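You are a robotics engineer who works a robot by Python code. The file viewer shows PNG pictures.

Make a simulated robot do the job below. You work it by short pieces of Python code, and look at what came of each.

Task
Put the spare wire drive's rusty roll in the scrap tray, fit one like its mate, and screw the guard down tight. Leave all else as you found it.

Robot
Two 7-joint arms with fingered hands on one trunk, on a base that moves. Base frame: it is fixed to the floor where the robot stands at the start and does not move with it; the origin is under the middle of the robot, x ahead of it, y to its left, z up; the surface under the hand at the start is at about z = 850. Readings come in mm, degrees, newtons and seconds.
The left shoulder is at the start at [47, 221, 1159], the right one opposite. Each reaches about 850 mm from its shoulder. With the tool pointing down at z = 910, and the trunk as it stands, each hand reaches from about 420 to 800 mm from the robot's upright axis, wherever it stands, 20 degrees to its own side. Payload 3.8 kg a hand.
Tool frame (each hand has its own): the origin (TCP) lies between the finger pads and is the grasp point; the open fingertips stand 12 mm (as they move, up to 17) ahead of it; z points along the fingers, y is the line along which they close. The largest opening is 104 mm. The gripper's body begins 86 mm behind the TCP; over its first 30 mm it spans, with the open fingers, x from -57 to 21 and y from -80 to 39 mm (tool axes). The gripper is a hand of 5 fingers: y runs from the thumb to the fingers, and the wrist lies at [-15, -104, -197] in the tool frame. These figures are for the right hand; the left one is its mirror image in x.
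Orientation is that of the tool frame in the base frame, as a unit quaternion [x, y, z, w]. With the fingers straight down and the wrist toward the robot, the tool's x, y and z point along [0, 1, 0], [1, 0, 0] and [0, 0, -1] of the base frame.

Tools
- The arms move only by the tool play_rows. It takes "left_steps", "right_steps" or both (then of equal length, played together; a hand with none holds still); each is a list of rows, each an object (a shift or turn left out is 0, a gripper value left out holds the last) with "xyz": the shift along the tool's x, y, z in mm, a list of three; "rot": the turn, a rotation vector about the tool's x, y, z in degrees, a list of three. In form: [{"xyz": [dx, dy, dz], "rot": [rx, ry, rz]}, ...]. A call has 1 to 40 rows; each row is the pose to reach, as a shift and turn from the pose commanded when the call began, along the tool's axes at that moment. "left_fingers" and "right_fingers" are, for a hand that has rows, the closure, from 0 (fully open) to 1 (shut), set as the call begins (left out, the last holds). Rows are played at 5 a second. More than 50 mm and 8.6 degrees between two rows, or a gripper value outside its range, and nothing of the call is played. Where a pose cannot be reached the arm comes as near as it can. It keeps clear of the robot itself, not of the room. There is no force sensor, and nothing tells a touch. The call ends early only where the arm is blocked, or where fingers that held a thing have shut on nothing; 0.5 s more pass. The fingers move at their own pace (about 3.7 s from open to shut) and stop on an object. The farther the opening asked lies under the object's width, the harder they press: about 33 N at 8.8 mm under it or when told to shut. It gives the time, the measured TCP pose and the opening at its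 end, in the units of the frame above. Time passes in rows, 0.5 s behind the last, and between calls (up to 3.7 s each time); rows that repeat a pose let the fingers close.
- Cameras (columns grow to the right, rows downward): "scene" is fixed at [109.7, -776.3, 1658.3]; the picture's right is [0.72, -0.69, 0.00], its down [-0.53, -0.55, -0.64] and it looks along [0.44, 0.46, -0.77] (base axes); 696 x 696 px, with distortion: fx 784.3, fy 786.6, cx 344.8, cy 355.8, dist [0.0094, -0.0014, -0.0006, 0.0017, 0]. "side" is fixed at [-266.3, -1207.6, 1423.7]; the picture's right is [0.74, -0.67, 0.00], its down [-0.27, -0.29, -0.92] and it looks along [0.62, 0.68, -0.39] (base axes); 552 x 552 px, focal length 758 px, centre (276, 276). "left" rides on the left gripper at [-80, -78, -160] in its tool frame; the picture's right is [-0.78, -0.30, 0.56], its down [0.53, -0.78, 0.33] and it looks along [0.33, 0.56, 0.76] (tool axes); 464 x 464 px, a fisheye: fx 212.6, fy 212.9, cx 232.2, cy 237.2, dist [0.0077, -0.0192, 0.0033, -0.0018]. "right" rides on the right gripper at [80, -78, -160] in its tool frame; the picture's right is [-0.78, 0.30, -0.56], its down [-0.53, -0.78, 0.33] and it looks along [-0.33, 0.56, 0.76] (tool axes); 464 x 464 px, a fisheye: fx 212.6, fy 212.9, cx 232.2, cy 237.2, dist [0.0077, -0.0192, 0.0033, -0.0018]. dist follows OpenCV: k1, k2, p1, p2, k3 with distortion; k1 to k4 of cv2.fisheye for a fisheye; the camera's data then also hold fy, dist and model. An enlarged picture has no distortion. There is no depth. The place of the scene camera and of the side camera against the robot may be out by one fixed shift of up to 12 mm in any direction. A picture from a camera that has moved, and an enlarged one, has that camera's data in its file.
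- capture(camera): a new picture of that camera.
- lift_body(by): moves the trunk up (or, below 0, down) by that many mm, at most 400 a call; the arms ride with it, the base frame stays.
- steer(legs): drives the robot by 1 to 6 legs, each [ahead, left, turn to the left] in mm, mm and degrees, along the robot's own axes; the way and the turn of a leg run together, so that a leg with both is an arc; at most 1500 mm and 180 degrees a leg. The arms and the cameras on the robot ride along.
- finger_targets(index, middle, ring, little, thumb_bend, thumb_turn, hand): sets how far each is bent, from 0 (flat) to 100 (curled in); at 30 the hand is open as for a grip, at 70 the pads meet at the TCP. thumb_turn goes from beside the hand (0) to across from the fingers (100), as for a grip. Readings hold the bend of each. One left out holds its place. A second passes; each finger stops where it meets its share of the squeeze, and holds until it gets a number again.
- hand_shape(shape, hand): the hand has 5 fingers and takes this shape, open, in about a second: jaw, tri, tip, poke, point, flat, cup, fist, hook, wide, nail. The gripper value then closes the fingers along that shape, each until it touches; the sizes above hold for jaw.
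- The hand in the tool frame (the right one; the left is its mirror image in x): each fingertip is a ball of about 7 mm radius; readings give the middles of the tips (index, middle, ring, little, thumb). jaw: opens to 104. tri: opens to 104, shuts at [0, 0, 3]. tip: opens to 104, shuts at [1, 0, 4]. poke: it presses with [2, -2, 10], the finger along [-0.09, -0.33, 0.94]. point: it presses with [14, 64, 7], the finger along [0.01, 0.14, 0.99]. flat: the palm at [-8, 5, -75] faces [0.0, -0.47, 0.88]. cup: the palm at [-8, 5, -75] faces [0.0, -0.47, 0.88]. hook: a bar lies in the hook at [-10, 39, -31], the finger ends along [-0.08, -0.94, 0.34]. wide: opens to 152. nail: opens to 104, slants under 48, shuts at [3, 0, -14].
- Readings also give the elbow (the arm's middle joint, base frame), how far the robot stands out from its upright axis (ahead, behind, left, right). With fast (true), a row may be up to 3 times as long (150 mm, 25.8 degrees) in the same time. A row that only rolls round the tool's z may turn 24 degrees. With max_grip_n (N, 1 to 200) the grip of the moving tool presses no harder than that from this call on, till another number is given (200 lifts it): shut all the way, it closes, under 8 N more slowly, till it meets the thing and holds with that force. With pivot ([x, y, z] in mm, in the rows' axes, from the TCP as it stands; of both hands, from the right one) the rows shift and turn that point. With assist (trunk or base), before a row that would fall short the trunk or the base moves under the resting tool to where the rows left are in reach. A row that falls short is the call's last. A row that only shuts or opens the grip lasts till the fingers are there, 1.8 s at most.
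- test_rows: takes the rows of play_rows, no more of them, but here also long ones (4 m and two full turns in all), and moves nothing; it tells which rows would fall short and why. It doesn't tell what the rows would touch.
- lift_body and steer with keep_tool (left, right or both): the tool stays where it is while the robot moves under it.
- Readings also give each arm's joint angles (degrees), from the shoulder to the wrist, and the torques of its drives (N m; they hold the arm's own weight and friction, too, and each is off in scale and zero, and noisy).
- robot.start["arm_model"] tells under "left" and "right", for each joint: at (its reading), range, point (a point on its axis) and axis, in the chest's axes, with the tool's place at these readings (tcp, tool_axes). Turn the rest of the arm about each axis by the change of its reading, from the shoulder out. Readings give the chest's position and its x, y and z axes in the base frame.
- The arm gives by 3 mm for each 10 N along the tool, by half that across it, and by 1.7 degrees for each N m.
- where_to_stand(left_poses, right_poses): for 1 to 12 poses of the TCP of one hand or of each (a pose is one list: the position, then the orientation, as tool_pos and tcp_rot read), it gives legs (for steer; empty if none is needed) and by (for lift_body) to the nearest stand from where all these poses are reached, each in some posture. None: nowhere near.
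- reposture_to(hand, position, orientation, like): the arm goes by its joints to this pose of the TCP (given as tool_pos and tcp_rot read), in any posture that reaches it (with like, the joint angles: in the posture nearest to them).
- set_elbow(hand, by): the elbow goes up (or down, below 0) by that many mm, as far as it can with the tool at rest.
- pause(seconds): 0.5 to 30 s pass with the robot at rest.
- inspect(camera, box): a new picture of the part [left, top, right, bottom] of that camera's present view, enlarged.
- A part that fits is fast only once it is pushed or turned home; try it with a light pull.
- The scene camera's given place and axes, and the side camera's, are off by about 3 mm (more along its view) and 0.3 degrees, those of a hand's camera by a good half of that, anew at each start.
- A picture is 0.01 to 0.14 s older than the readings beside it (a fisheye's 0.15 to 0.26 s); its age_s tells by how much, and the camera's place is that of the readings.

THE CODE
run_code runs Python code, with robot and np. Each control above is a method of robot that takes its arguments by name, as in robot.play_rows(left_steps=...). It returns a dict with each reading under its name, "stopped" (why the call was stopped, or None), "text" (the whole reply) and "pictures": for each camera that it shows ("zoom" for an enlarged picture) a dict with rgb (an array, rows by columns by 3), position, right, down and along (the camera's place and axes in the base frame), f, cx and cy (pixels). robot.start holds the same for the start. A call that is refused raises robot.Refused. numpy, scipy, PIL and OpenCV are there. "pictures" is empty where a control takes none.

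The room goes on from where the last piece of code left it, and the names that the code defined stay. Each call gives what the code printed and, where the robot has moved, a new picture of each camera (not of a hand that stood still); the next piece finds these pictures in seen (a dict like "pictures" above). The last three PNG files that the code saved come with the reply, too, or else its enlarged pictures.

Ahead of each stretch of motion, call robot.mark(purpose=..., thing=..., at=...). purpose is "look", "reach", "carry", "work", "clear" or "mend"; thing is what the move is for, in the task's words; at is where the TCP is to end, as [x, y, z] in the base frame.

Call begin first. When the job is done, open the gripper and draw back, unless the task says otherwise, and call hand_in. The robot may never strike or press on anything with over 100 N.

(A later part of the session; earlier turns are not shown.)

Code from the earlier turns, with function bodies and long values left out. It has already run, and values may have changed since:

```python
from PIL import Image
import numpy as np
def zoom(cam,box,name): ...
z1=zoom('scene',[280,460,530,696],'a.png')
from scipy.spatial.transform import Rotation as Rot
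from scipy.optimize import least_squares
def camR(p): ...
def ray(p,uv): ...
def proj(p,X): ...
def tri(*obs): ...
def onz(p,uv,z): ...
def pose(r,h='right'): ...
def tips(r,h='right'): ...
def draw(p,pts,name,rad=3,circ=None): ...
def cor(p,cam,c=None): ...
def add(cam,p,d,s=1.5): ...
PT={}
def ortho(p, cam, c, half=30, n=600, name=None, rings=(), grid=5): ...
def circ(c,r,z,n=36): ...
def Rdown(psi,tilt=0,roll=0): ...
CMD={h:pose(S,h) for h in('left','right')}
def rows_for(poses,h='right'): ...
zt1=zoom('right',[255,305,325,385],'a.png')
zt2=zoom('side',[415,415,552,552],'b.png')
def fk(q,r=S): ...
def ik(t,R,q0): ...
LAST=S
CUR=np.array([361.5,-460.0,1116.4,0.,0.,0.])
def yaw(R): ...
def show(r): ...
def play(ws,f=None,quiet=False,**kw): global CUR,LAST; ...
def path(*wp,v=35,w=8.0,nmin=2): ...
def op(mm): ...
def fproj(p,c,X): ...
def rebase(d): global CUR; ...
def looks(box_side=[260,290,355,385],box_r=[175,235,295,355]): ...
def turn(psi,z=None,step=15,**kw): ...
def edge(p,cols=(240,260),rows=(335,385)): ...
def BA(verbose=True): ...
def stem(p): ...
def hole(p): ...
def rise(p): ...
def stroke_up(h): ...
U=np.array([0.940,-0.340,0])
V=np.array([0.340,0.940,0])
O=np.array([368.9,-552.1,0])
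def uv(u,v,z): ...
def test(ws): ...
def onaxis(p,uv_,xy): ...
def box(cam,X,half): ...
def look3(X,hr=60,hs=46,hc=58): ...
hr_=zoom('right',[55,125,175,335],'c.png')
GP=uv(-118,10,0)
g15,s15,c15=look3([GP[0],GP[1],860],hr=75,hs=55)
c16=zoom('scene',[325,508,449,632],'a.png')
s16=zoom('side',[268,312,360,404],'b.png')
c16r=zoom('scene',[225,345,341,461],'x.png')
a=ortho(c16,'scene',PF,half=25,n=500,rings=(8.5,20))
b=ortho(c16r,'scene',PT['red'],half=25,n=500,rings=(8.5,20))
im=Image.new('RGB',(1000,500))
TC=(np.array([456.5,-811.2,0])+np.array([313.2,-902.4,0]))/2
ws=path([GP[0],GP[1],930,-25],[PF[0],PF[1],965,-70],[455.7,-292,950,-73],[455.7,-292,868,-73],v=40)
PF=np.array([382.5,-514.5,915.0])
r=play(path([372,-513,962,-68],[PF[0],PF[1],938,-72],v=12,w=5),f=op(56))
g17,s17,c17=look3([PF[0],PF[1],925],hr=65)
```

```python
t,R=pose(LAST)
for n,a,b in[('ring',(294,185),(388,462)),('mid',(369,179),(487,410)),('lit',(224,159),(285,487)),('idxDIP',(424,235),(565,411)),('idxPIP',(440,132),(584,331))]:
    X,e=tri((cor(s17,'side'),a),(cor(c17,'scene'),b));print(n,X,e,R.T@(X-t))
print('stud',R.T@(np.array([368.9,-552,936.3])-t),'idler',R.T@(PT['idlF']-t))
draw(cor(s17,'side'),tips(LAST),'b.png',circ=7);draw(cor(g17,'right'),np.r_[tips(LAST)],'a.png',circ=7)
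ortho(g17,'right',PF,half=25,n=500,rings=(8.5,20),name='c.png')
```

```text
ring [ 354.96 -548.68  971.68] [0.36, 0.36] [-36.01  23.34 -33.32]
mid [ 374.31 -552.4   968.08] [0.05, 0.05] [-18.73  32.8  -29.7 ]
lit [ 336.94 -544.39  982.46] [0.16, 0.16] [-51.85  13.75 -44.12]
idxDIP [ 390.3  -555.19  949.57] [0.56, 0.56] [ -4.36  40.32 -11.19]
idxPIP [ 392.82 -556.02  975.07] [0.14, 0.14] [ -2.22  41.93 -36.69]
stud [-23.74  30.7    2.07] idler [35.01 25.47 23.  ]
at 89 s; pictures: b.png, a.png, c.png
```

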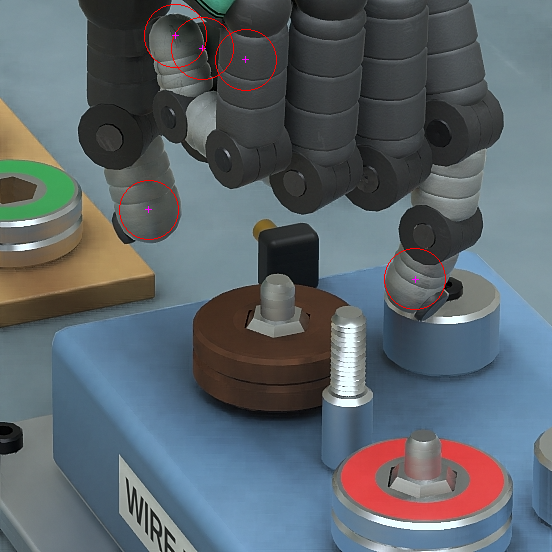

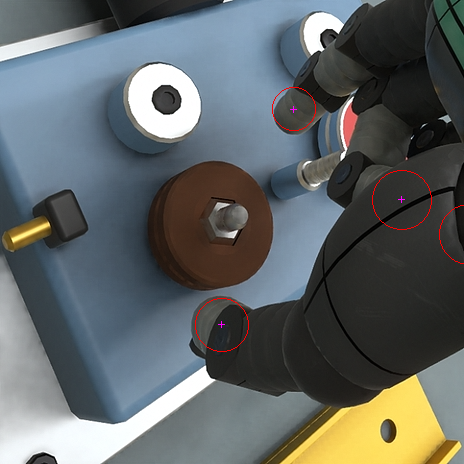

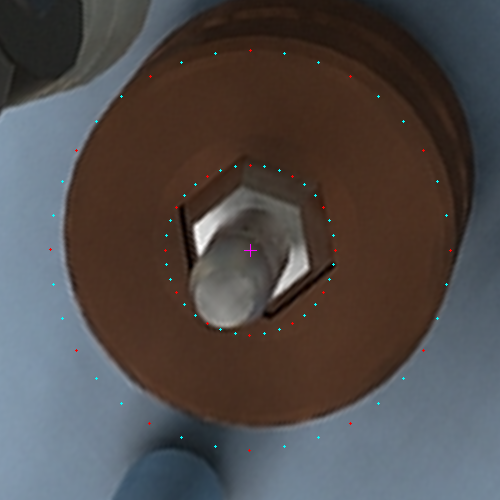

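```python
print('body top',onaxis(cor(s16,'side'),(209,316),O),'sleeve top',onaxis(cor(s16,'side'),(210,247),O))
add('right',g17,{'pinF':(236,217),'idlF':(167,99)},1.5)
def ax(psi): return np.array([-np.sin(np.radians(psi)),np.cos(np.radians(psi)),0]),np.array([np.cos(np.radians(psi)),np.sin(np.radians(psi)),0])
ex,ey=ax(-68);RP=PF+0.5*ex+0.5*ey+[0,0.3,0]
ws=path([RP[0],RP[1],926,-68,0,-12],[RP[0],RP[1],912.8,-68,0,-12],v=7,w=5)
if test(ws): r=play(ws)
g18,s18,c18=look3([PF[0],PF[1],920],hr=60)
draw(cor(s18,'side'),tips(LAST),'b.png',circ=7)
```

```text
body top [ 369.01 -552.21  897.68] sleeve top [ 368.98 -552.18  915.75]
6 every row is in reach
t 90.5 stop None pos [ 382.5 -515.1  912.4] yaw -67.9 err [-0.65 -0.62 -0.4 ] [ 0.21 -0.   -0.17] w 57.0
  tips [[0.7, 35.2, 3.8], [-9.6, -4.1, -47.1], [-24.6, -7.1, -55.2], [-35.4, -7.8, -62.5], [-0.3, -35.5, 3.1]] bend [48.0, 93.0, 95.0, 96.0, 48.0, 100.0]
  q [91.4, 93.1, -92.9, 117.0, 49.8, -94.4, 89.2] tq [6.71, 1.64, 7.19, 1.84, -0.94, -0.05, -0.02] chest [7.3, -0.6, 1164.2]
at 91 s; pictures: scene, right, side, a.png, c.png, b.png
```

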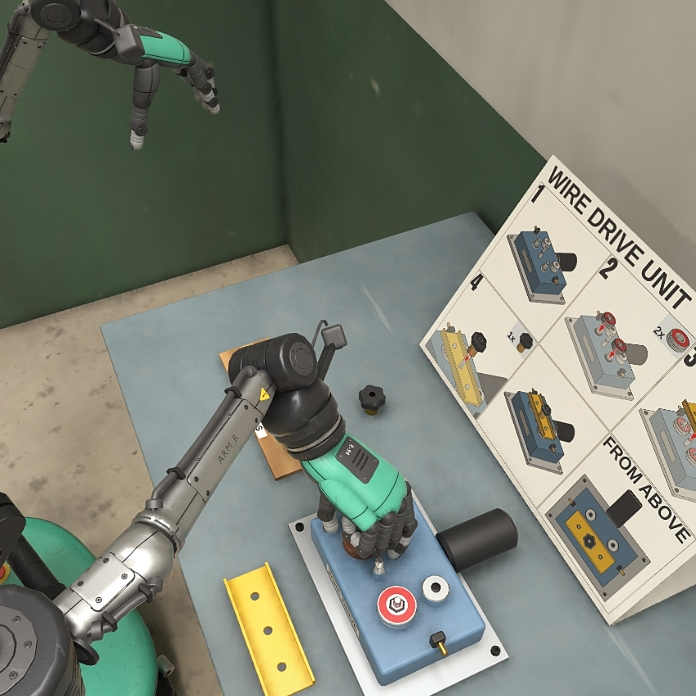

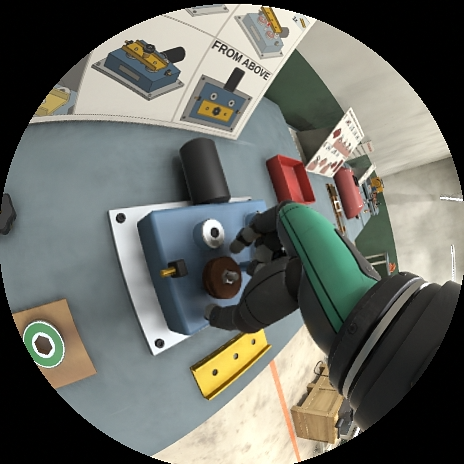

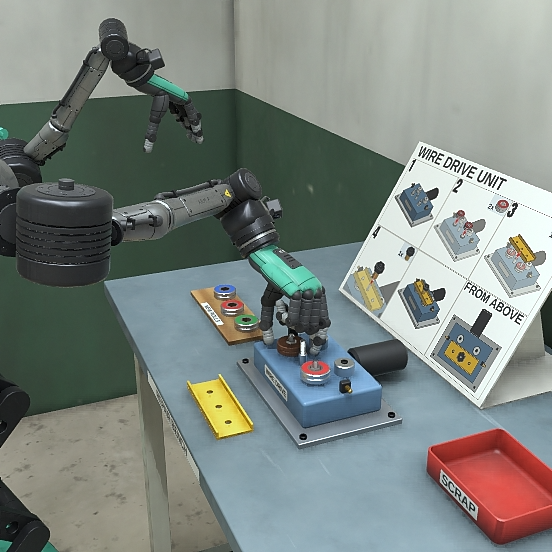

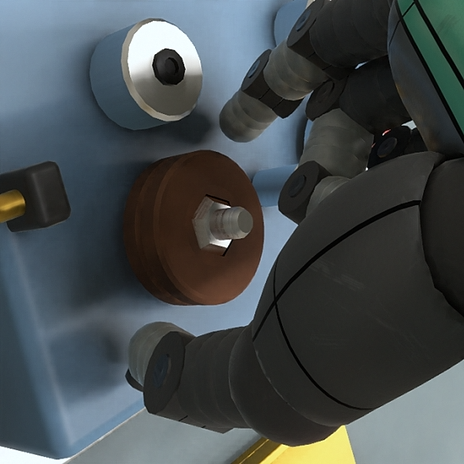

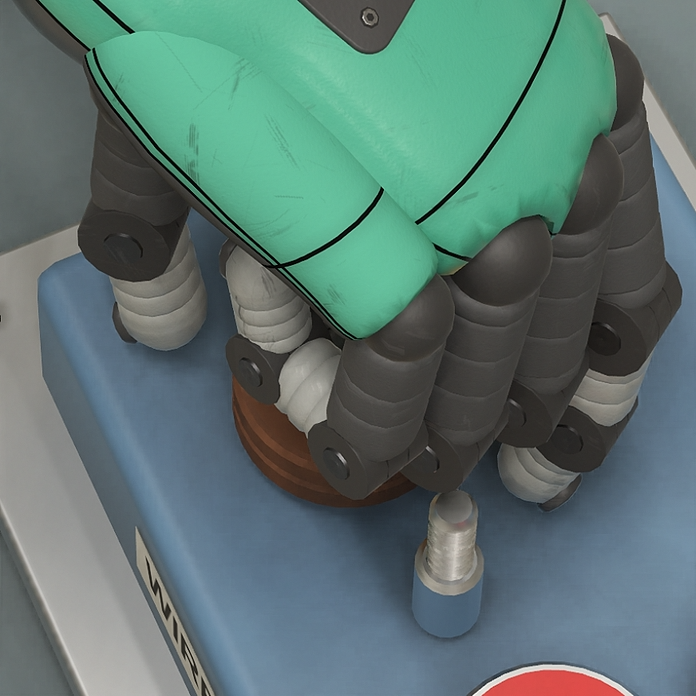

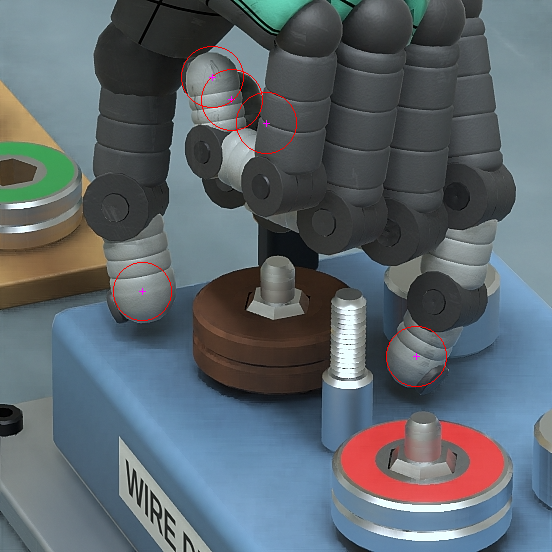

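```python
r=play([CUR]*2,f=op(27))
g19,s19,c19=look3([PF[0],PF[1],920],hr=60)
Image.fromarray(g19['rgb']).save('c.png')
TD=TC+12*V
robot.mark(purpose='carry',thing='rusty roll',at=[float(TD[0]),float(TD[1]),867])
r=play([[RP[0],RP[1],z,-68,0,-12] for z in(914.5,918,923,929,936,943,947)])
g20=zoom('right',box('right',[PF[0],PF[1],945],60),'a.png');s20=zoom('side',box('side',[PF[0],PF[1],930],46),'b.png')
```

```text
t 92.1 stop None pos [ 382.6 -515.4  912.6] yaw -68.0 err [-0.55 -0.92 -0.2 ] [ 0.31  0.13 -0.07] w 29.1
  tips [[-1.7, 22.0, 4.0], [-9.1, -3.1, -55.0], [-25.0, -7.5, -62.6], [-35.8, -7.5, -68.0], [-0.2, -25.7, 3.1]] bend [58.0, 98.0, 99.0, 100.0, 55.0, 100.0]
  q [91.4, 93.2, -92.9, 117.0, 49.8, -94.4, 89.2] tq [7.31, 0.99, 7.31, 1.71, -0.79, -0.09, -0.08] chest [7.4, -0.8, 1164.2]
t 94.0 stop None pos [ 383.3 -516.1  948.2] yaw -67.9 err [ 0.15 -1.62  1.2 ] [ 0.3   0.13 -0.18] w 31.6
  tips [[-0.4, 21.6, 4.2], [-9.3, -1.9, -58.7], [-24.9, -4.3, -66.1], [-37.5, -4.4, -69.8], [-0.2, -25.7, 3.1]] bend [58.0, 100.0, 100.0, 100.0, 56.0, 100.0]
  q [93.5, 93.8, -89.0, 117.5, 52.0, -98.4, 85.7] tq [6.92, 0.39, 7.54, 1.25, -1.01, -0.11, 0.0] chest [7.4, -0.8, 1164.2]
at 94 s; pictures: scene, right, side, c.png, a.png, b.png
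```

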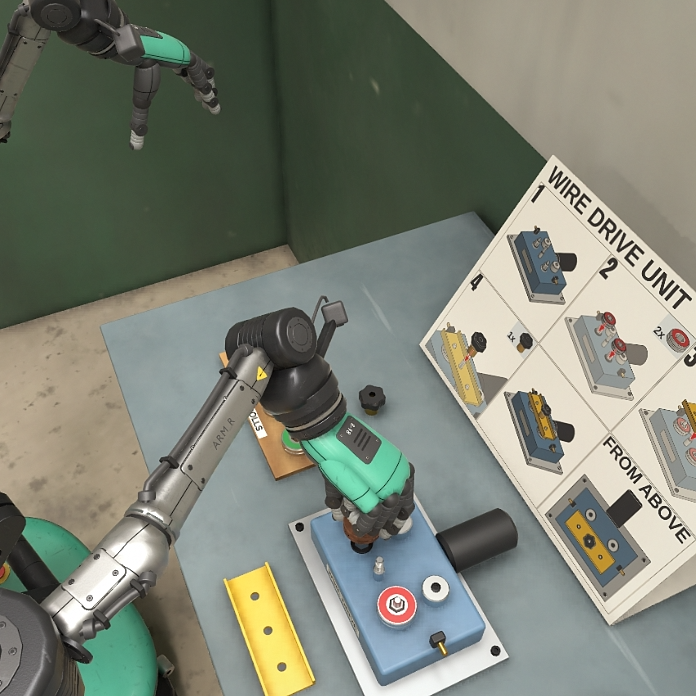

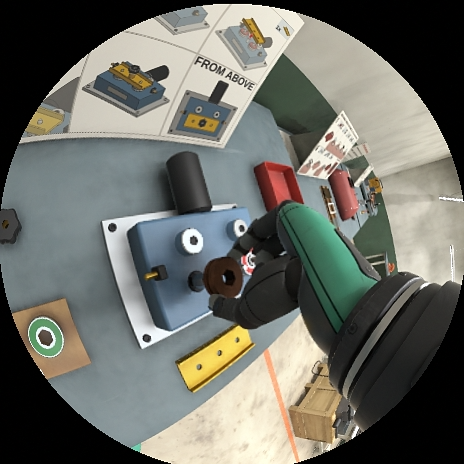

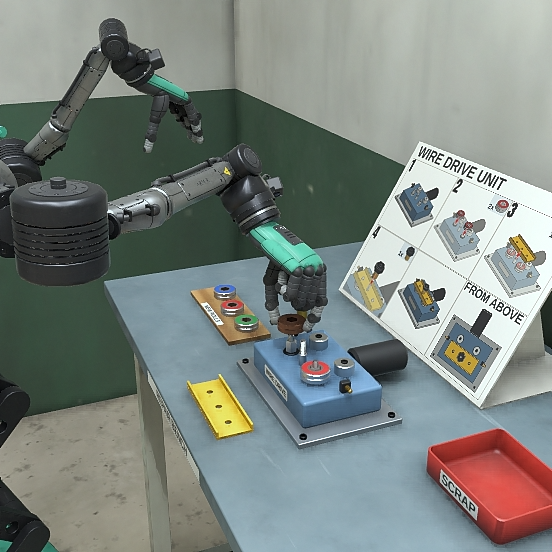

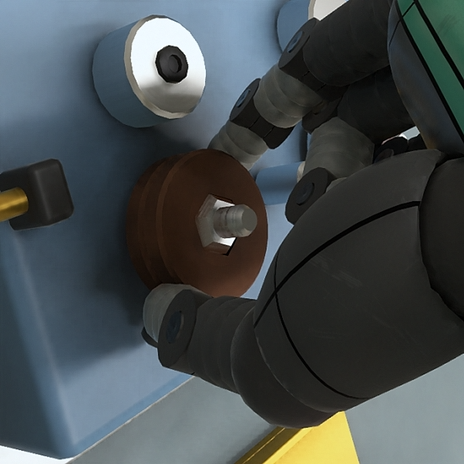

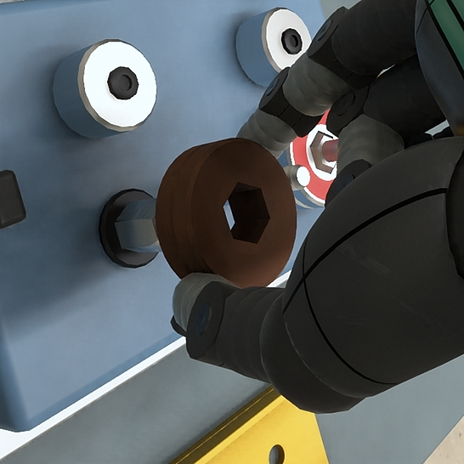

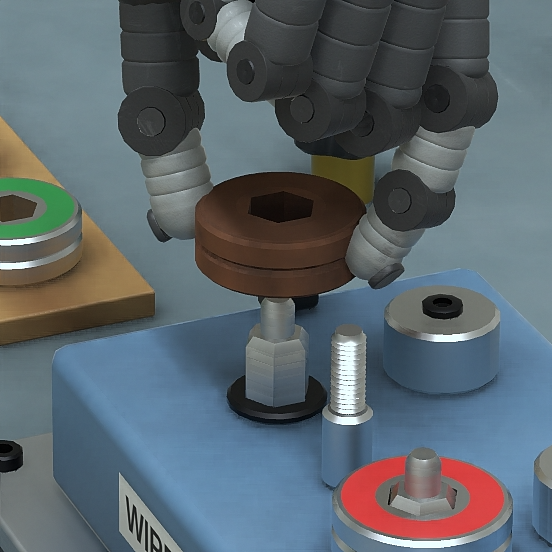

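```python
print('tray floor',tri((cor(zt1,'right'),(272,207)),(cor(zt2,'side'),(329,152))))
ws=path([384,-535,975,-68,0,-12],[386,-680,972,-67,0,-7],[TD[0],TD[1]+25,930,-66,0,-2],[TD[0],TD[1],872,-66,0,-2],v=34)
# keep the roll level: hold the lean all the way
ws=[np.r_[w[:5],-12] for w in ws];print(np.array(ws)[:,:4])
if test(ws): r=play(ws)
g21=zoom('right',box('right',[TD[0],TD[1],865],95),'a.png');s21=zoom('side',[415,415,552,552],'b.png')
```

```text
tray floor (array([ 385.68, -851.95,  909.78]), [5.48, 5.48])
[[ 383.52 -521.88  961.63  -68.  ]
 [ 384.3  -548.29  974.95  -67.97]
 [ 384.79 -581.08  974.58  -67.79]
 [ 385.17 -613.88  973.96  -67.53]
 [ 385.54 -646.68  973.13  -67.26]
 [ 385.99 -679.46  972.02  -67.  ]
 [ 386.65 -712.09  968.88  -66.75]
 [ 387.42 -744.27  962.62  -66.49]
 [ 388.18 -775.74  953.42  -66.24]
 [ 388.79 -805.72  940.22  -66.04]
 [ 388.93 -829.49  918.33  -66.  ]
 [ 388.93 -841.63  887.93  -66.  ]
 [ 388.93 -845.52  872.    -66.  ]]
13 every row is in reach
t 97.2 stop None pos [ 388.6 -844.5  872.5] yaw -66.2 err [-0.33  1.02  0.5 ] [0.07 0.15 0.2 ] w 31.5
  tips [[-0.4, 21.6, 4.2], [-9.3, -1.9, -58.7], [-24.9, -4.3, -66.1], [-37.5, -4.4, -69.8], [-0.2, -25.7, 3.1]] bend [58.0, 100.0, 100.0, 100.0, 55.0, 100.0]
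  q [81.0, 71.0, -87.9, 26.5, 71.2, -50.0, 29.6] tq [9.62, 5.69, 3.06, 0.24, -0.7, 0.72, 0.0] chest [8.5, -0.6, 1162.1]
at 97 s; pictures: scene, right, side, a.png, b.png
```

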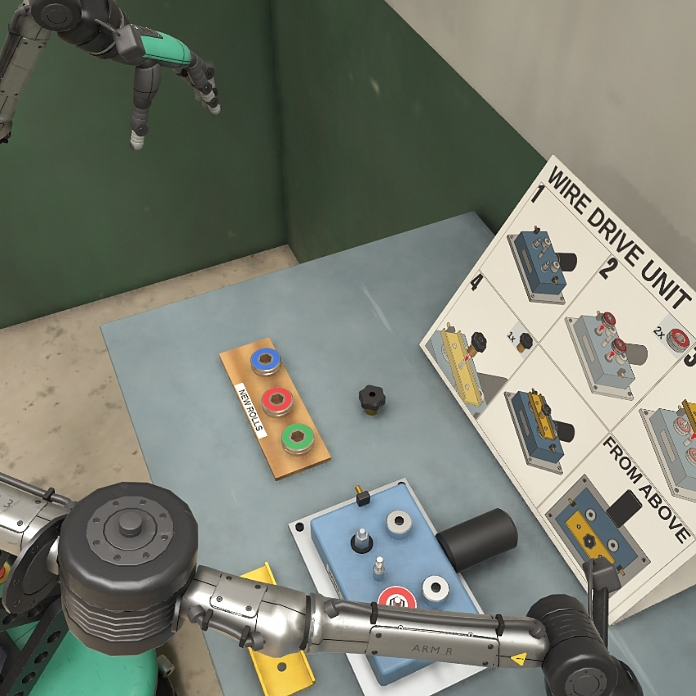

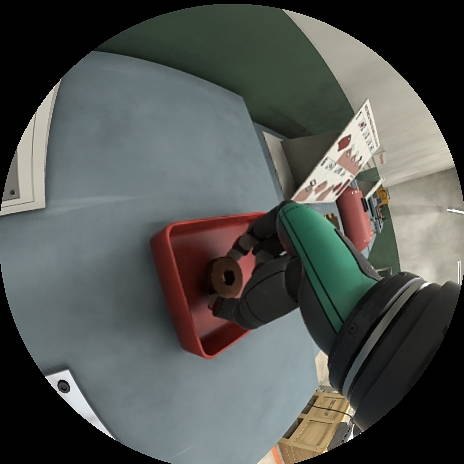

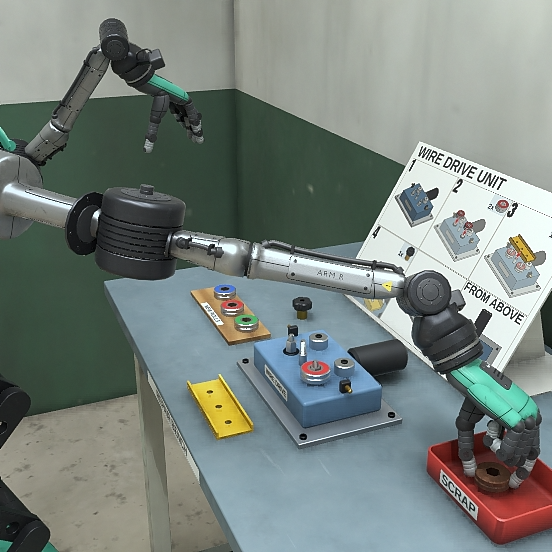

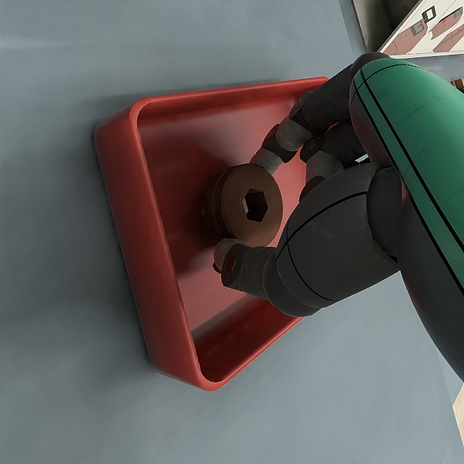

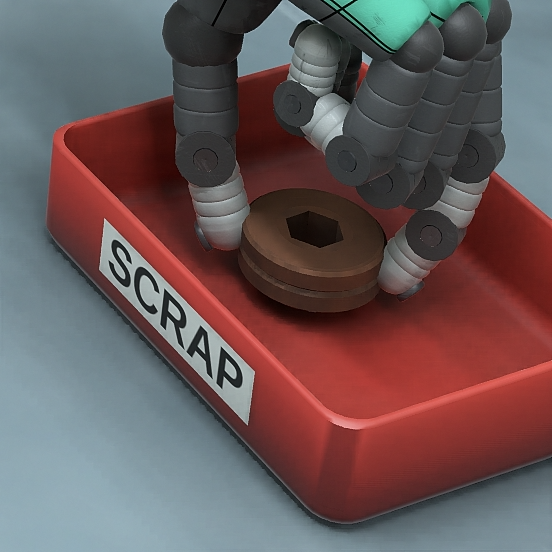

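```python
print(onaxis(cor(zt2,'side'),(329,152),(454,-812)))
r=play([[TD[0],TD[1],z,-66,0,-12] for z in(868,865.5)])
robot.mark(purpose='clear',thing='rusty roll',at=[float(TD[0]),float(TD[1]),865.5])
r=play([CUR],f=op(54))
s22=zoom('side',[415,415,552,552],'b.png')
c22=zoom('scene',box('scene',PF,58),'x.png');s22b=zoom('side',box('side',PF,46),'x.png')
a=ortho(c22,'scene',[PF[0],PF[1],917],half=15,n=500,rings=(6.3,8.1));b=ortho(hr_,'right',PT['red'],half=15,n=500,rings=(8.5,))
im=Image.new('RGB',(1000,500));im.paste(a,(0,0));im.paste(b,(500,0));im.save('c.png')
Image.fromarray(c22['rgb']).save('a.png');Image.fromarray(s22['rgb']).save('b.png')
```

```text
[ 453.75 -811.53  849.79]
t 97.9 stop None pos [ 388.4 -845.4  867.5] yaw -65.9 err [-0.53  0.12  2.  ] [-0.16  0.   -0.12] w 31.5
  tips [[-0.4, 21.6, 4.2], [-9.3, -1.9, -58.7], [-24.9, -4.3, -66.1], [-37.5, -4.4, -69.8], [-0.2, -25.7, 3.1]] bend [58.0, 100.0, 100.0, 100.0, 55.0, 100.0]
  q [79.9, 70.0, -87.4, 24.6, 72.2, -49.0, 28.3] tq [9.07, 5.22, 3.14, 0.42, -0.31, 0.55, -0.09] chest [8.5, -0.2, 1162.1]
t 99.4 stop None pos [ 388.7 -845.1  867.2] yaw -65.9 err [-0.23  0.42  1.7 ] [-0.18  0.11 -0.11] w 57.9
  tips [[-0.6, 35.3, 4.0], [-9.1, -4.6, -47.5], [-25.4, -7.5, -57.2], [-37.3, -8.2, -62.8], [0.1, -34.9, 2.9]] bend [48.0, 93.0, 96.0, 97.0, 47.0, 100.0]
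  q [79.9, 70.0, -87.4, 24.6, 72.2, -49.0, 28.3] tq [9.73, 5.03, 2.89, 0.18, -0.54, 0.52, -0.03] chest [8.5, -0.3, 1162.0]
at 99 s; pictures: scene, right, side, c.png, a.png, b.png
```

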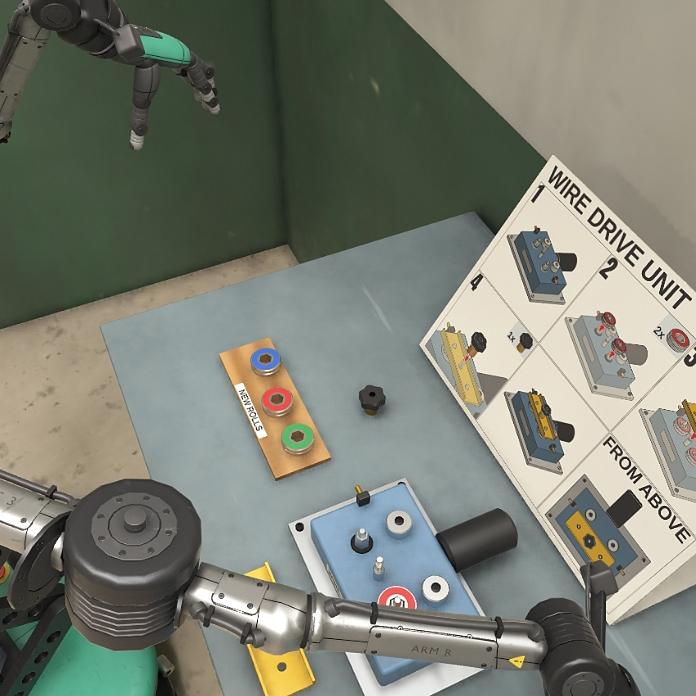

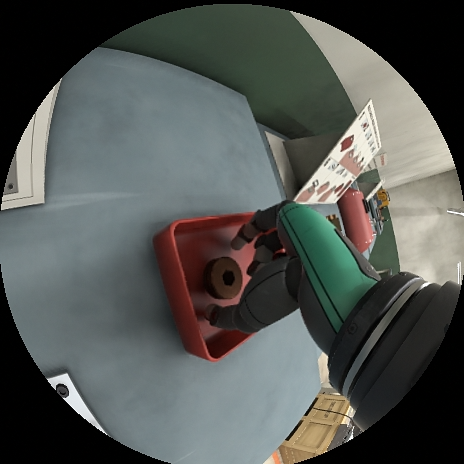

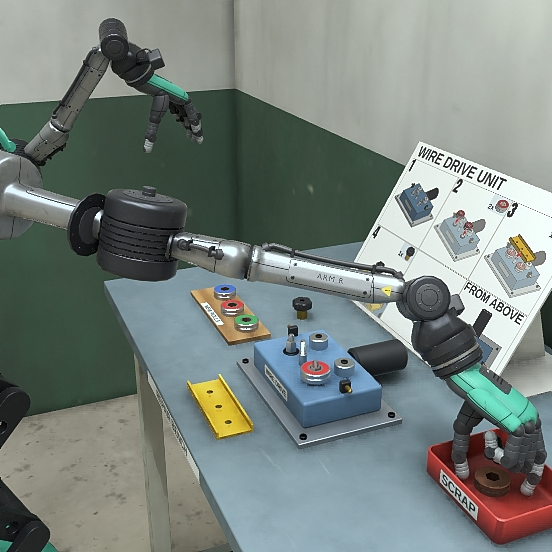

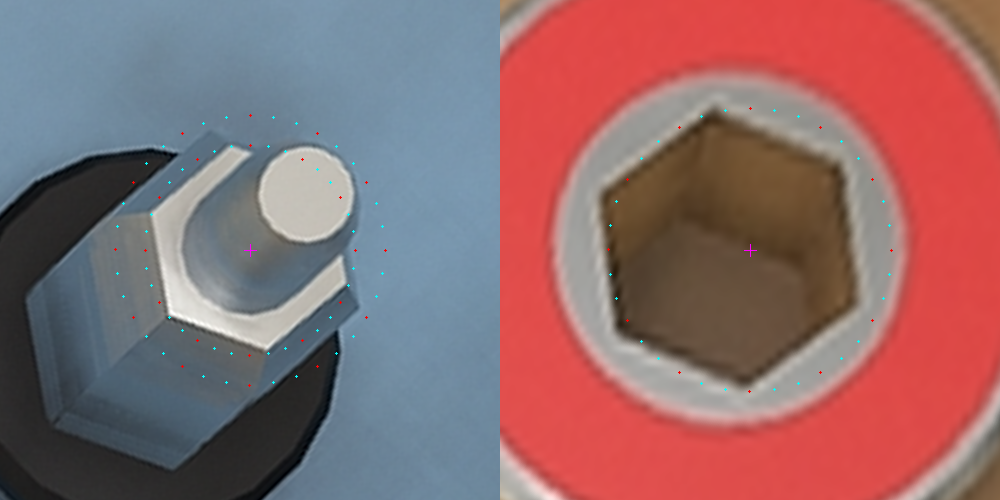

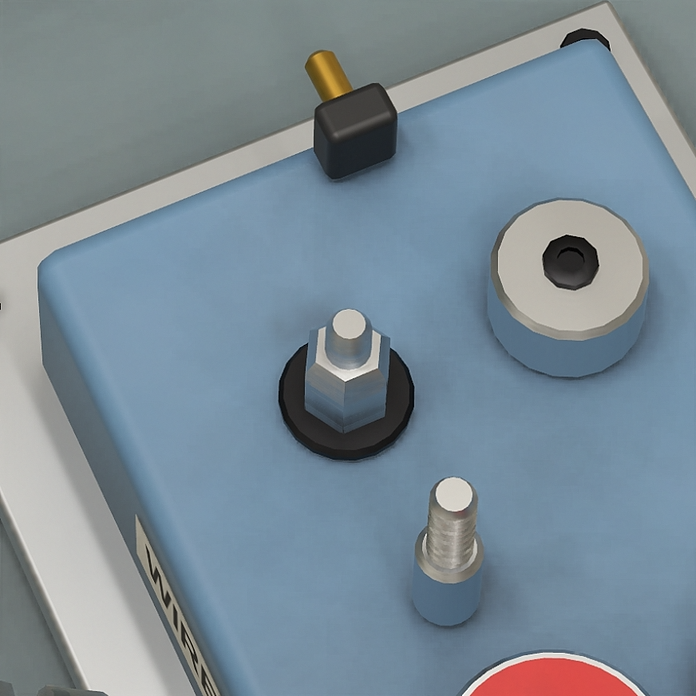

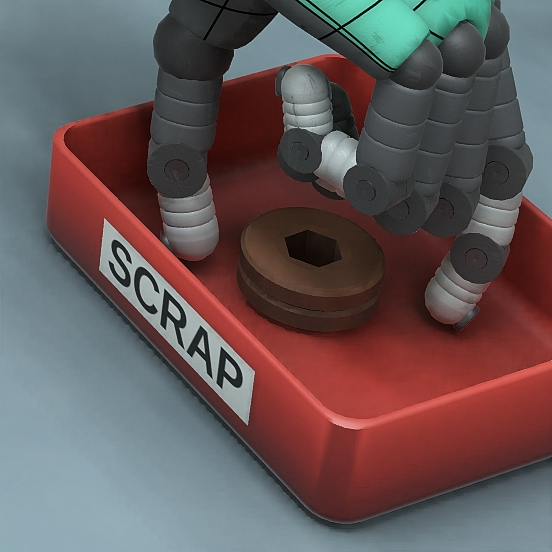

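```python
ex,ey=ax(-71.3);NR=np.array([455.7,-292.0,0])+0.7*ex+1.2*ey+[0,0.4,0]
robot.mark(purpose='reach',thing='new red roll',at=[float(NR[0]),float(NR[1]),868.3])
ws=path([TD[0],TD[1]+3,905,-66,0,-12],[395,-760,965,-67,0,-12],[415,-560,975,-69,0,-12],[448,-335,935,-71,0,-12],[NR[0],NR[1],892,-71.3,0,-12],v=42)
ws+=[np.array([NR[0],NR[1],z,-71.3,0,-12]) for z in(880,872,868.3)]
print(np.array(ws)[:,:4])
if test(ws): r=play(ws)
g23,s23,c23=look3([NR[0],NR[1],872],hr=60)
draw(cor(s23,'side'),tips(LAST),'b.png',circ=7)
```

```text
[[ 388.93 -844.74  885.54  -66.  ]
 [ 389.44 -833.51  923.18  -66.09]
 [ 391.64 -802.9   948.7   -66.48]
 [ 394.5  -766.11  963.99  -66.93]
 [ 397.88 -726.39  968.34  -67.36]
 [ 401.55 -686.55  971.24  -67.78]
 [ 405.48 -646.69  973.24  -68.17]
 [ 409.69 -606.81  974.48  -68.56]
 [ 414.18 -566.96  974.99  -68.93]
 [ 419.04 -527.16  974.07  -69.31]
 [ 424.27 -487.53  970.73  -69.68]
 [ 429.8  -448.2   965.2   -70.04]
 [ 435.63 -409.27  957.51  -70.39]
 [ 441.77 -370.93  947.45  -70.71]
 [ 448.26 -333.58  934.39  -71.01]
 [ 454.06 -304.66  907.74  -71.22]
 [ 456.75 -292.51  892.    -71.3 ]
 [ 456.75 -292.51  880.    -71.3 ]
 [ 456.75 -292.51  872.    -71.3 ]
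 [ 456.75 -292.51  868.3   -71.3 ]]
20 every row is in reach
t 100.5 stop stopped in row 2 (right hand): the held thing left the tool; the commanded pose is now the measured one pos [ 389.  -838.1  908.8] yaw -65.9 err [ -67.75 -545.59   40.5 ] [-1.28  0.12 -5.3 ] w 53.1
  tips [[-0.7, 34.6, 3.6], [-8.8, -3.8, -46.7], [-24.8, -7.3, -55.5], [-36.2, -7.5, -62.4], [0.1, -34.9, 2.9]] bend [49.0, 93.0, 95.0, 96.0, 51.0, 100.0]
  q [90.9, 77.1, -94.4, 37.5, 67.7, -55.1, 33.1] tq [8.43, 2.41, 4.51, 0.47, -0.68, 0.44, -0.02] chest [7.8, -0.8, 1163.6]
time: 100.5
left_tool_pos: [554.3, -3.9, 1083.7]
left_tcp_rot: [0.707, 0.707, -0.001, -0.002]
left_gripper_width: 103.6
left_shape: jaw
left_bend: [30.0, 30.0, 30.0, 30.0, 30.0, 97.0]
left_fingertips: [[-5.5, 57.9, 2.4], [10.9, 59.3, 3.5], [28.3, 60.2, 0.3], [43.1, 57.5, -18.7], [0.1, -58.8, 2.1]]
left_joint angles: [67.5, -4.5, -31.4, 93.3, 9.1, -115.2, 34.6]
left_joint torques: [10.11, -3.23, 4.0, 3.25, -0.55, 0.59, -0.11]
left_elbow: [308.9, 182.9, 1037.4]
right_tool_pos: [389.0, -838.1, 908.8]
right_tcp_rot: [0.973, 0.208, -0.101, 0.023]
right_gripper_width: 53.1
right_shape: tip
right_bend: [49.0, 93.0, 95.0, 96.0, 51.0, 100.0]
right_fingertips: [[-0.7, 34.6, 3.6], [-8.8, -3.8, -46.7], [-24.8, -7.3, -55.5], [-36.2, -7.5, -62.4], [0.1, -34.9, 2.9]]
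right_joint angles: [90.9, 77.1, -94.4, 37.5, 67.7, -55.1, 33.1]
right_joint torques: [8.43, 2.41, 4.51, 0.47, -0.68, 0.44, -0.02]
right_elbow: [140.0, -498.0, 1144.1]
right joints allow a turn about the tool's z of: [30.0, -30.0]
trunk travel left (down, up): [-236.0, 221.0]
robot x, y, heading: [0.5, 0.1, -0.0]
stands out: [630.0, 316.0, 301.0, 886.0]
chest position: [7.8, -0.8, 1163.6]
chest axes: [[0.9916, 0.0, -0.1293], [0.0, 1.0, 0.0005], [0.1293, -0.0005, 0.9916]]
stopped in row 2 (right hand): the held thing left the tool; the commanded pose is now the measured one
at 100 s; pictures: scene, right, side, a.png, c.png, b.png
```

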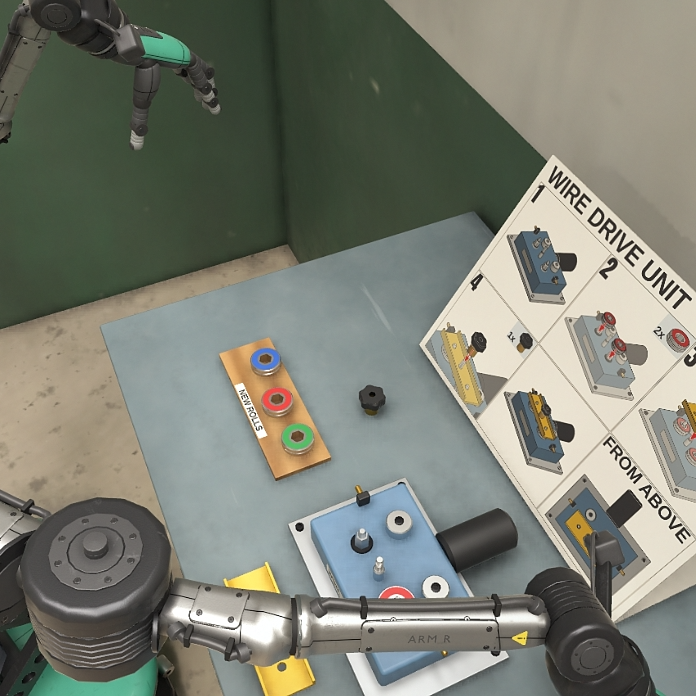

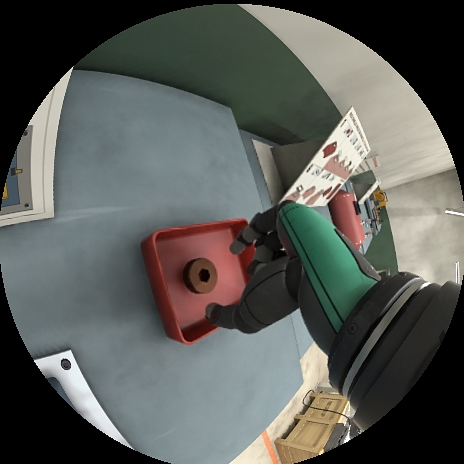

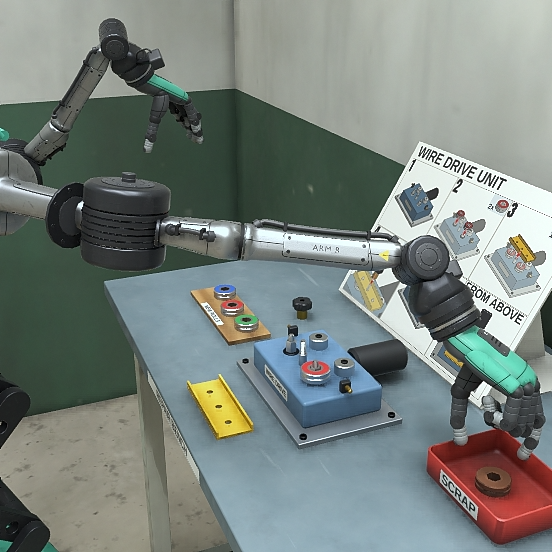

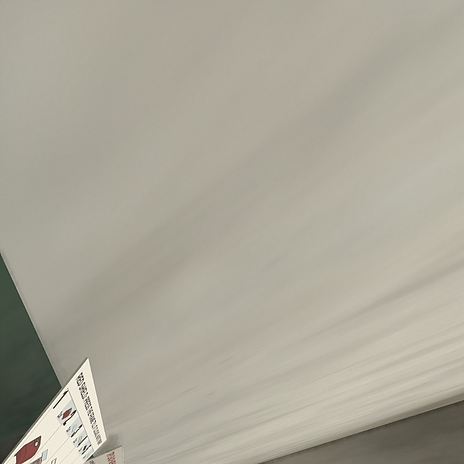

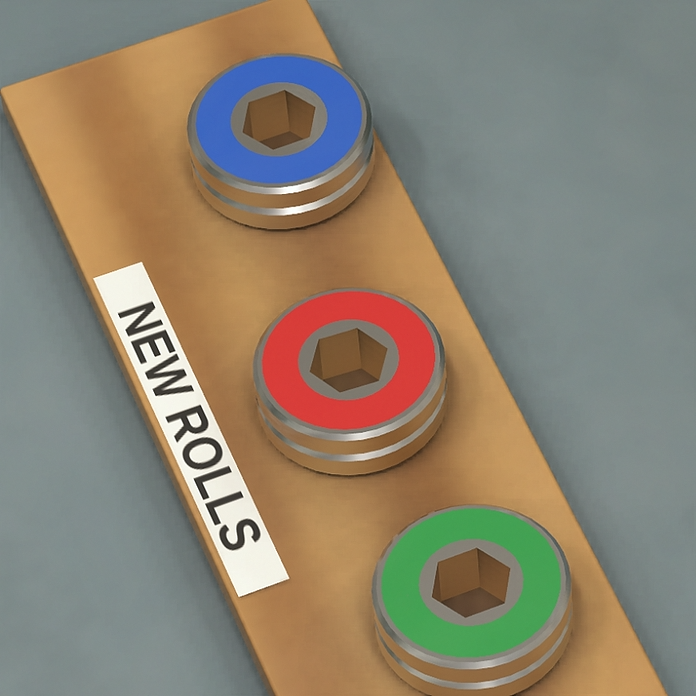

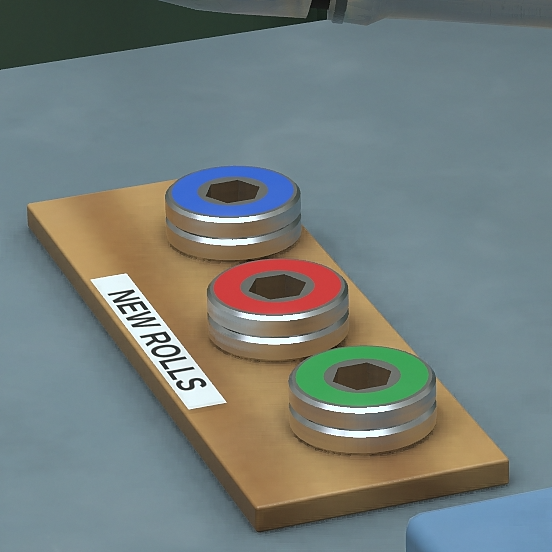

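```python
def sync(r):
    global CUR
    t,R=pose(r)
    s=least_squares(lambda a:Rot.from_matrix(Rdown(*a).T@R).as_rotvec(),CUR[3:] if abs((CUR[3]-yaw(R)+180)%360-180)<30 else [yaw(R),0,0])
    CUR=np.r_[t,s.x];CMD['right']=(t.copy(),R)
sync(LAST);print(CUR)
_play=play
def play(ws,f=None,quiet=False,**kw):
    r=_play(ws,f,quiet,**kw)
    if r['stopped']:
        sync(r);raise RuntimeError(r['stopped'])
    return r
ws=path([395,-760,965,-67,0,-12],[415,-560,975,-69,0,-12],[448,-335,935,-71,0,-12],[NR[0],NR[1],888,-71.3,0,-12],v=42)
if test(ws): r=play(ws,f=op(56))
g23,s23,c23=look3([NR[0],NR[1],878],hr=60)
draw(cor(s23,'side'),tips(LAST),'b.png',circ=7)
```

```text
[ 389.   -838.1   908.8   -65.88   -0.16  -11.89]
16 every row is in reach
t 104.2 stop None pos [ 457.7 -291.   889.5] yaw -71.5 err [0.95 1.51 1.5 ] [-0.17 -0.25  0.19] w 55.9
  tips [[0.9, 34.6, 3.9], [-8.8, -3.8, -46.7], [-24.8, -7.3, -55.5], [-36.2, -7.5, -62.4], [-0.5, -35.6, 2.8]] bend [48.0, 93.0, 95.0, 96.0, 49.0, 100.0]
  q [97.0, 52.6, -101.5, 108.8, 62.6, -110.2, 122.0] tq [12.73, 0.0, 7.11, 1.29, -0.51, -0.53, -0.06] chest [8.2, -0.5, 1163.6]
at 104 s; pictures: scene, right, side, a.png, c.png, b.png
```

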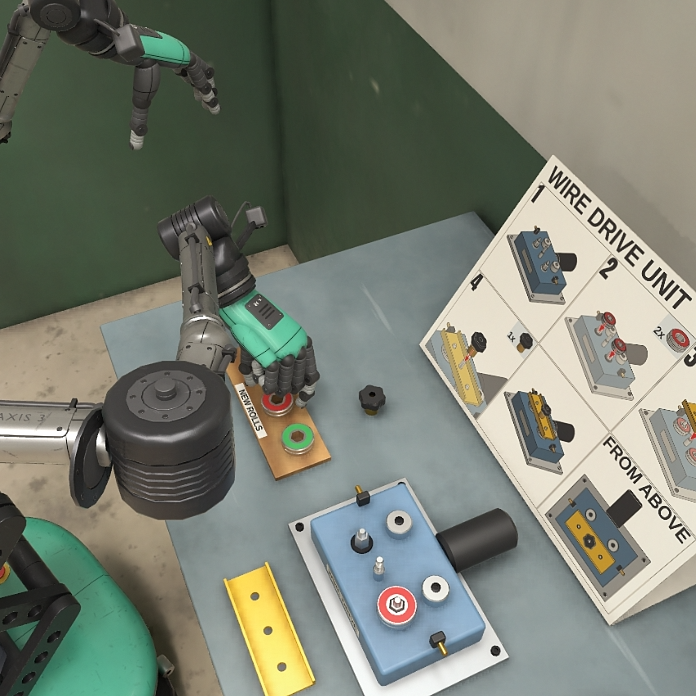

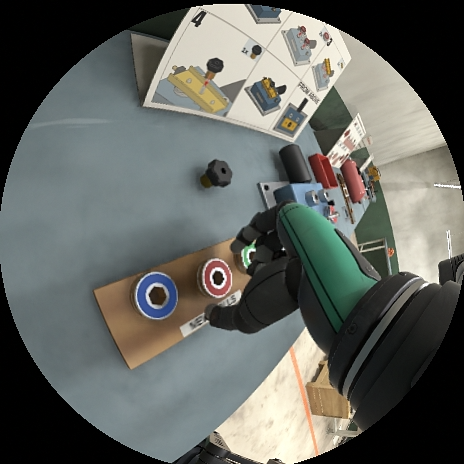

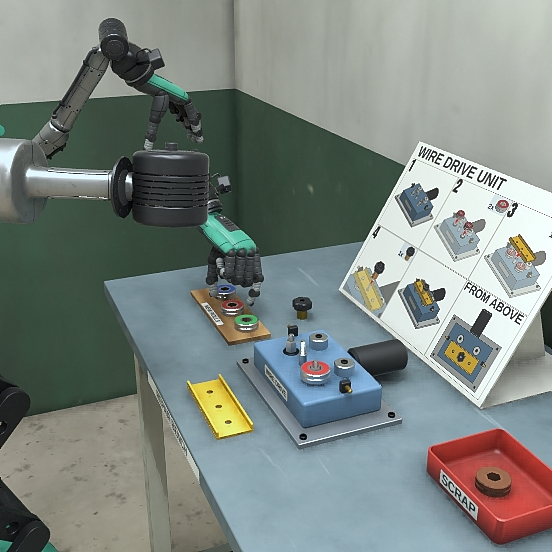

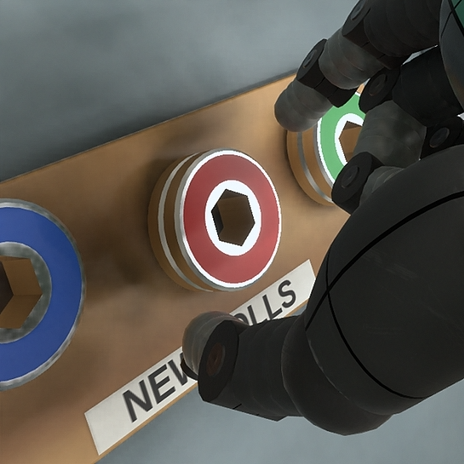

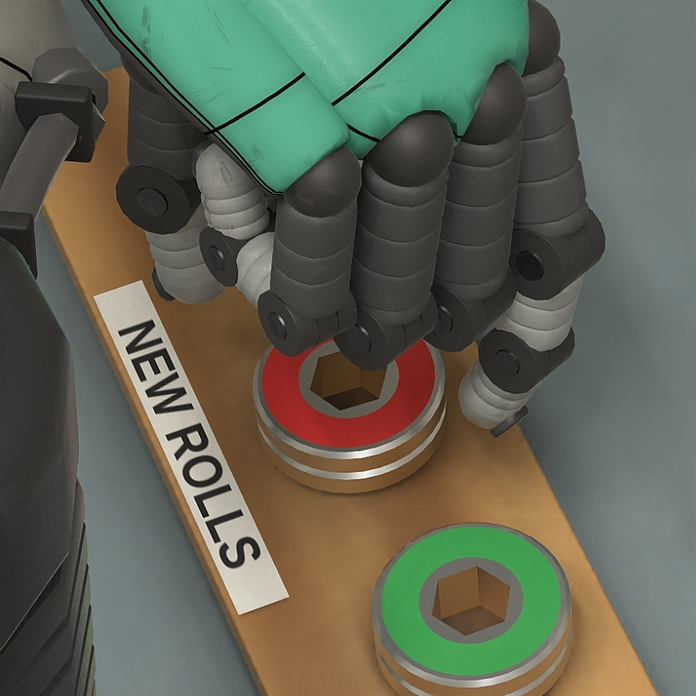

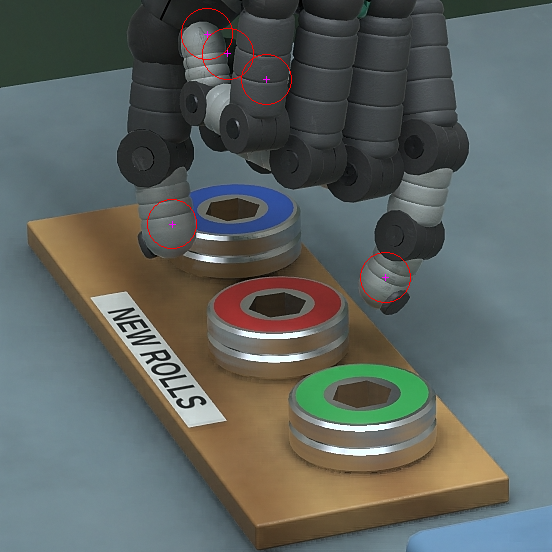

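```python
ref=[((115,206),(121,247)),((434,302),(567,438)),((323,221),(427,456)),((261,186),(335,461))]
now=[((142,158),(151,202)),((397,235),(507,362)),((293,162),(358,339)),((236,128),(277,322))]
for (a,b),(c,d) in zip(ref,now):
    X,e=tri((cor(s18,'side'),a),(cor(c18,'scene'),b));Y,e2=tri((cor(s23,'side'),c),(cor(c23,'scene'),d))
    A=Rdown(-68).T@(X-PF);B=Rdown(-71.3).T@(Y-PT['red']);print(A,B,B-A,e,e2)
print(onz(cor(g23,'right'),(234,218),870.2))
print(tri((cor(s23,'side'),(385,283)),(cor(c23,'scene'),(490,401)),(cor(g23,'right'),(296,109))),tips(LAST)[[0,4]])
```

```text
[ -3.38 -41.33 -17.13] [ -2.84 -42.67 -37.35] [  0.54  -1.34 -20.22] [0.18, 0.18] [0.02, 0.02]
[-2.08 40.71 -9.78] [ -1.19  40.02 -31.01] [  0.9   -0.68 -21.22] [0.06, 0.06] [0.19, 0.19]
[-28.81  24.57 -39.54] [-27.91  23.18 -59.65] [  0.9   -1.39 -20.11] [0.5, 0.5] [0.45, 0.45]
[-40.79  13.94 -51.42] [-39.09  12.48 -71.63] [  1.7   -1.46 -20.21] [0.11, 0.11] [0.37, 0.37]
[ 453.7  -294.96  870.2 ]
(array([ 466.9 , -325.48,  884.6 ]), [0.44, 0.8, 0.5]) [[ 468.76 -323.8   885.63]
 [ 445.35 -257.6   886.74]]
at 104 s; pictures: none, as the robot has not moved
```

```python
NR2=NR-0.6*ex+1.3*ey
r=play([[NR2[0],NR2[1],z,-71.3,0,-12] for z in(883,875,870,867.8)])
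r=play([CUR]*3,f=op(27))
g24,s24,c24=look3([NR[0],NR[1],878],hr=60)
```

```text
t 105.3 stop None pos [ 456.7 -294.   870.5] yaw -71.5 err [ 0.1  -0.06  2.7 ] [-0.06 -0.23  0.18] w 56.0
  tips [[0.9, 34.6, 3.9], [-8.8, -3.8, -46.7], [-24.8, -7.3, -55.5], [-36.2, -7.5, -62.4], [-0.5, -35.6, 2.8]] bend [48.0, 93.0, 95.0, 96.0, 49.0, 100.0]
  q [94.9, 52.5, -102.2, 107.9, 60.9, -108.2, 122.6] tq [11.86, 0.69, 6.32, 1.57, -0.61, -0.23, -0.08] chest [8.4, -0.3, 1163.6]
t 107.0 stop None pos [ 456.6 -293.5  870.6] yaw -71.5 err [0.   0.44 2.8 ] [-0.17 -0.25  0.19] w 30.5
  tips [[1.4, 23.1, 4.0], [-8.8, -4.8, -55.4], [-25.3, -6.1, -63.1], [-35.7, -7.2, -67.0], [2.2, -26.1, 3.2]] bend [58.0, 99.0, 100.0, 100.0, 56.0, 100.0]
  q [95.0, 52.5, -102.2, 108.0, 60.9, -108.3, 122.5] tq [12.2, 0.41, 6.2, 1.74, -0.51, 0.28, 0.02] chest [8.1, -0.3, 1163.6]
at 107 s; pictures: scene, right, side, a.png, b.png, c.png
```

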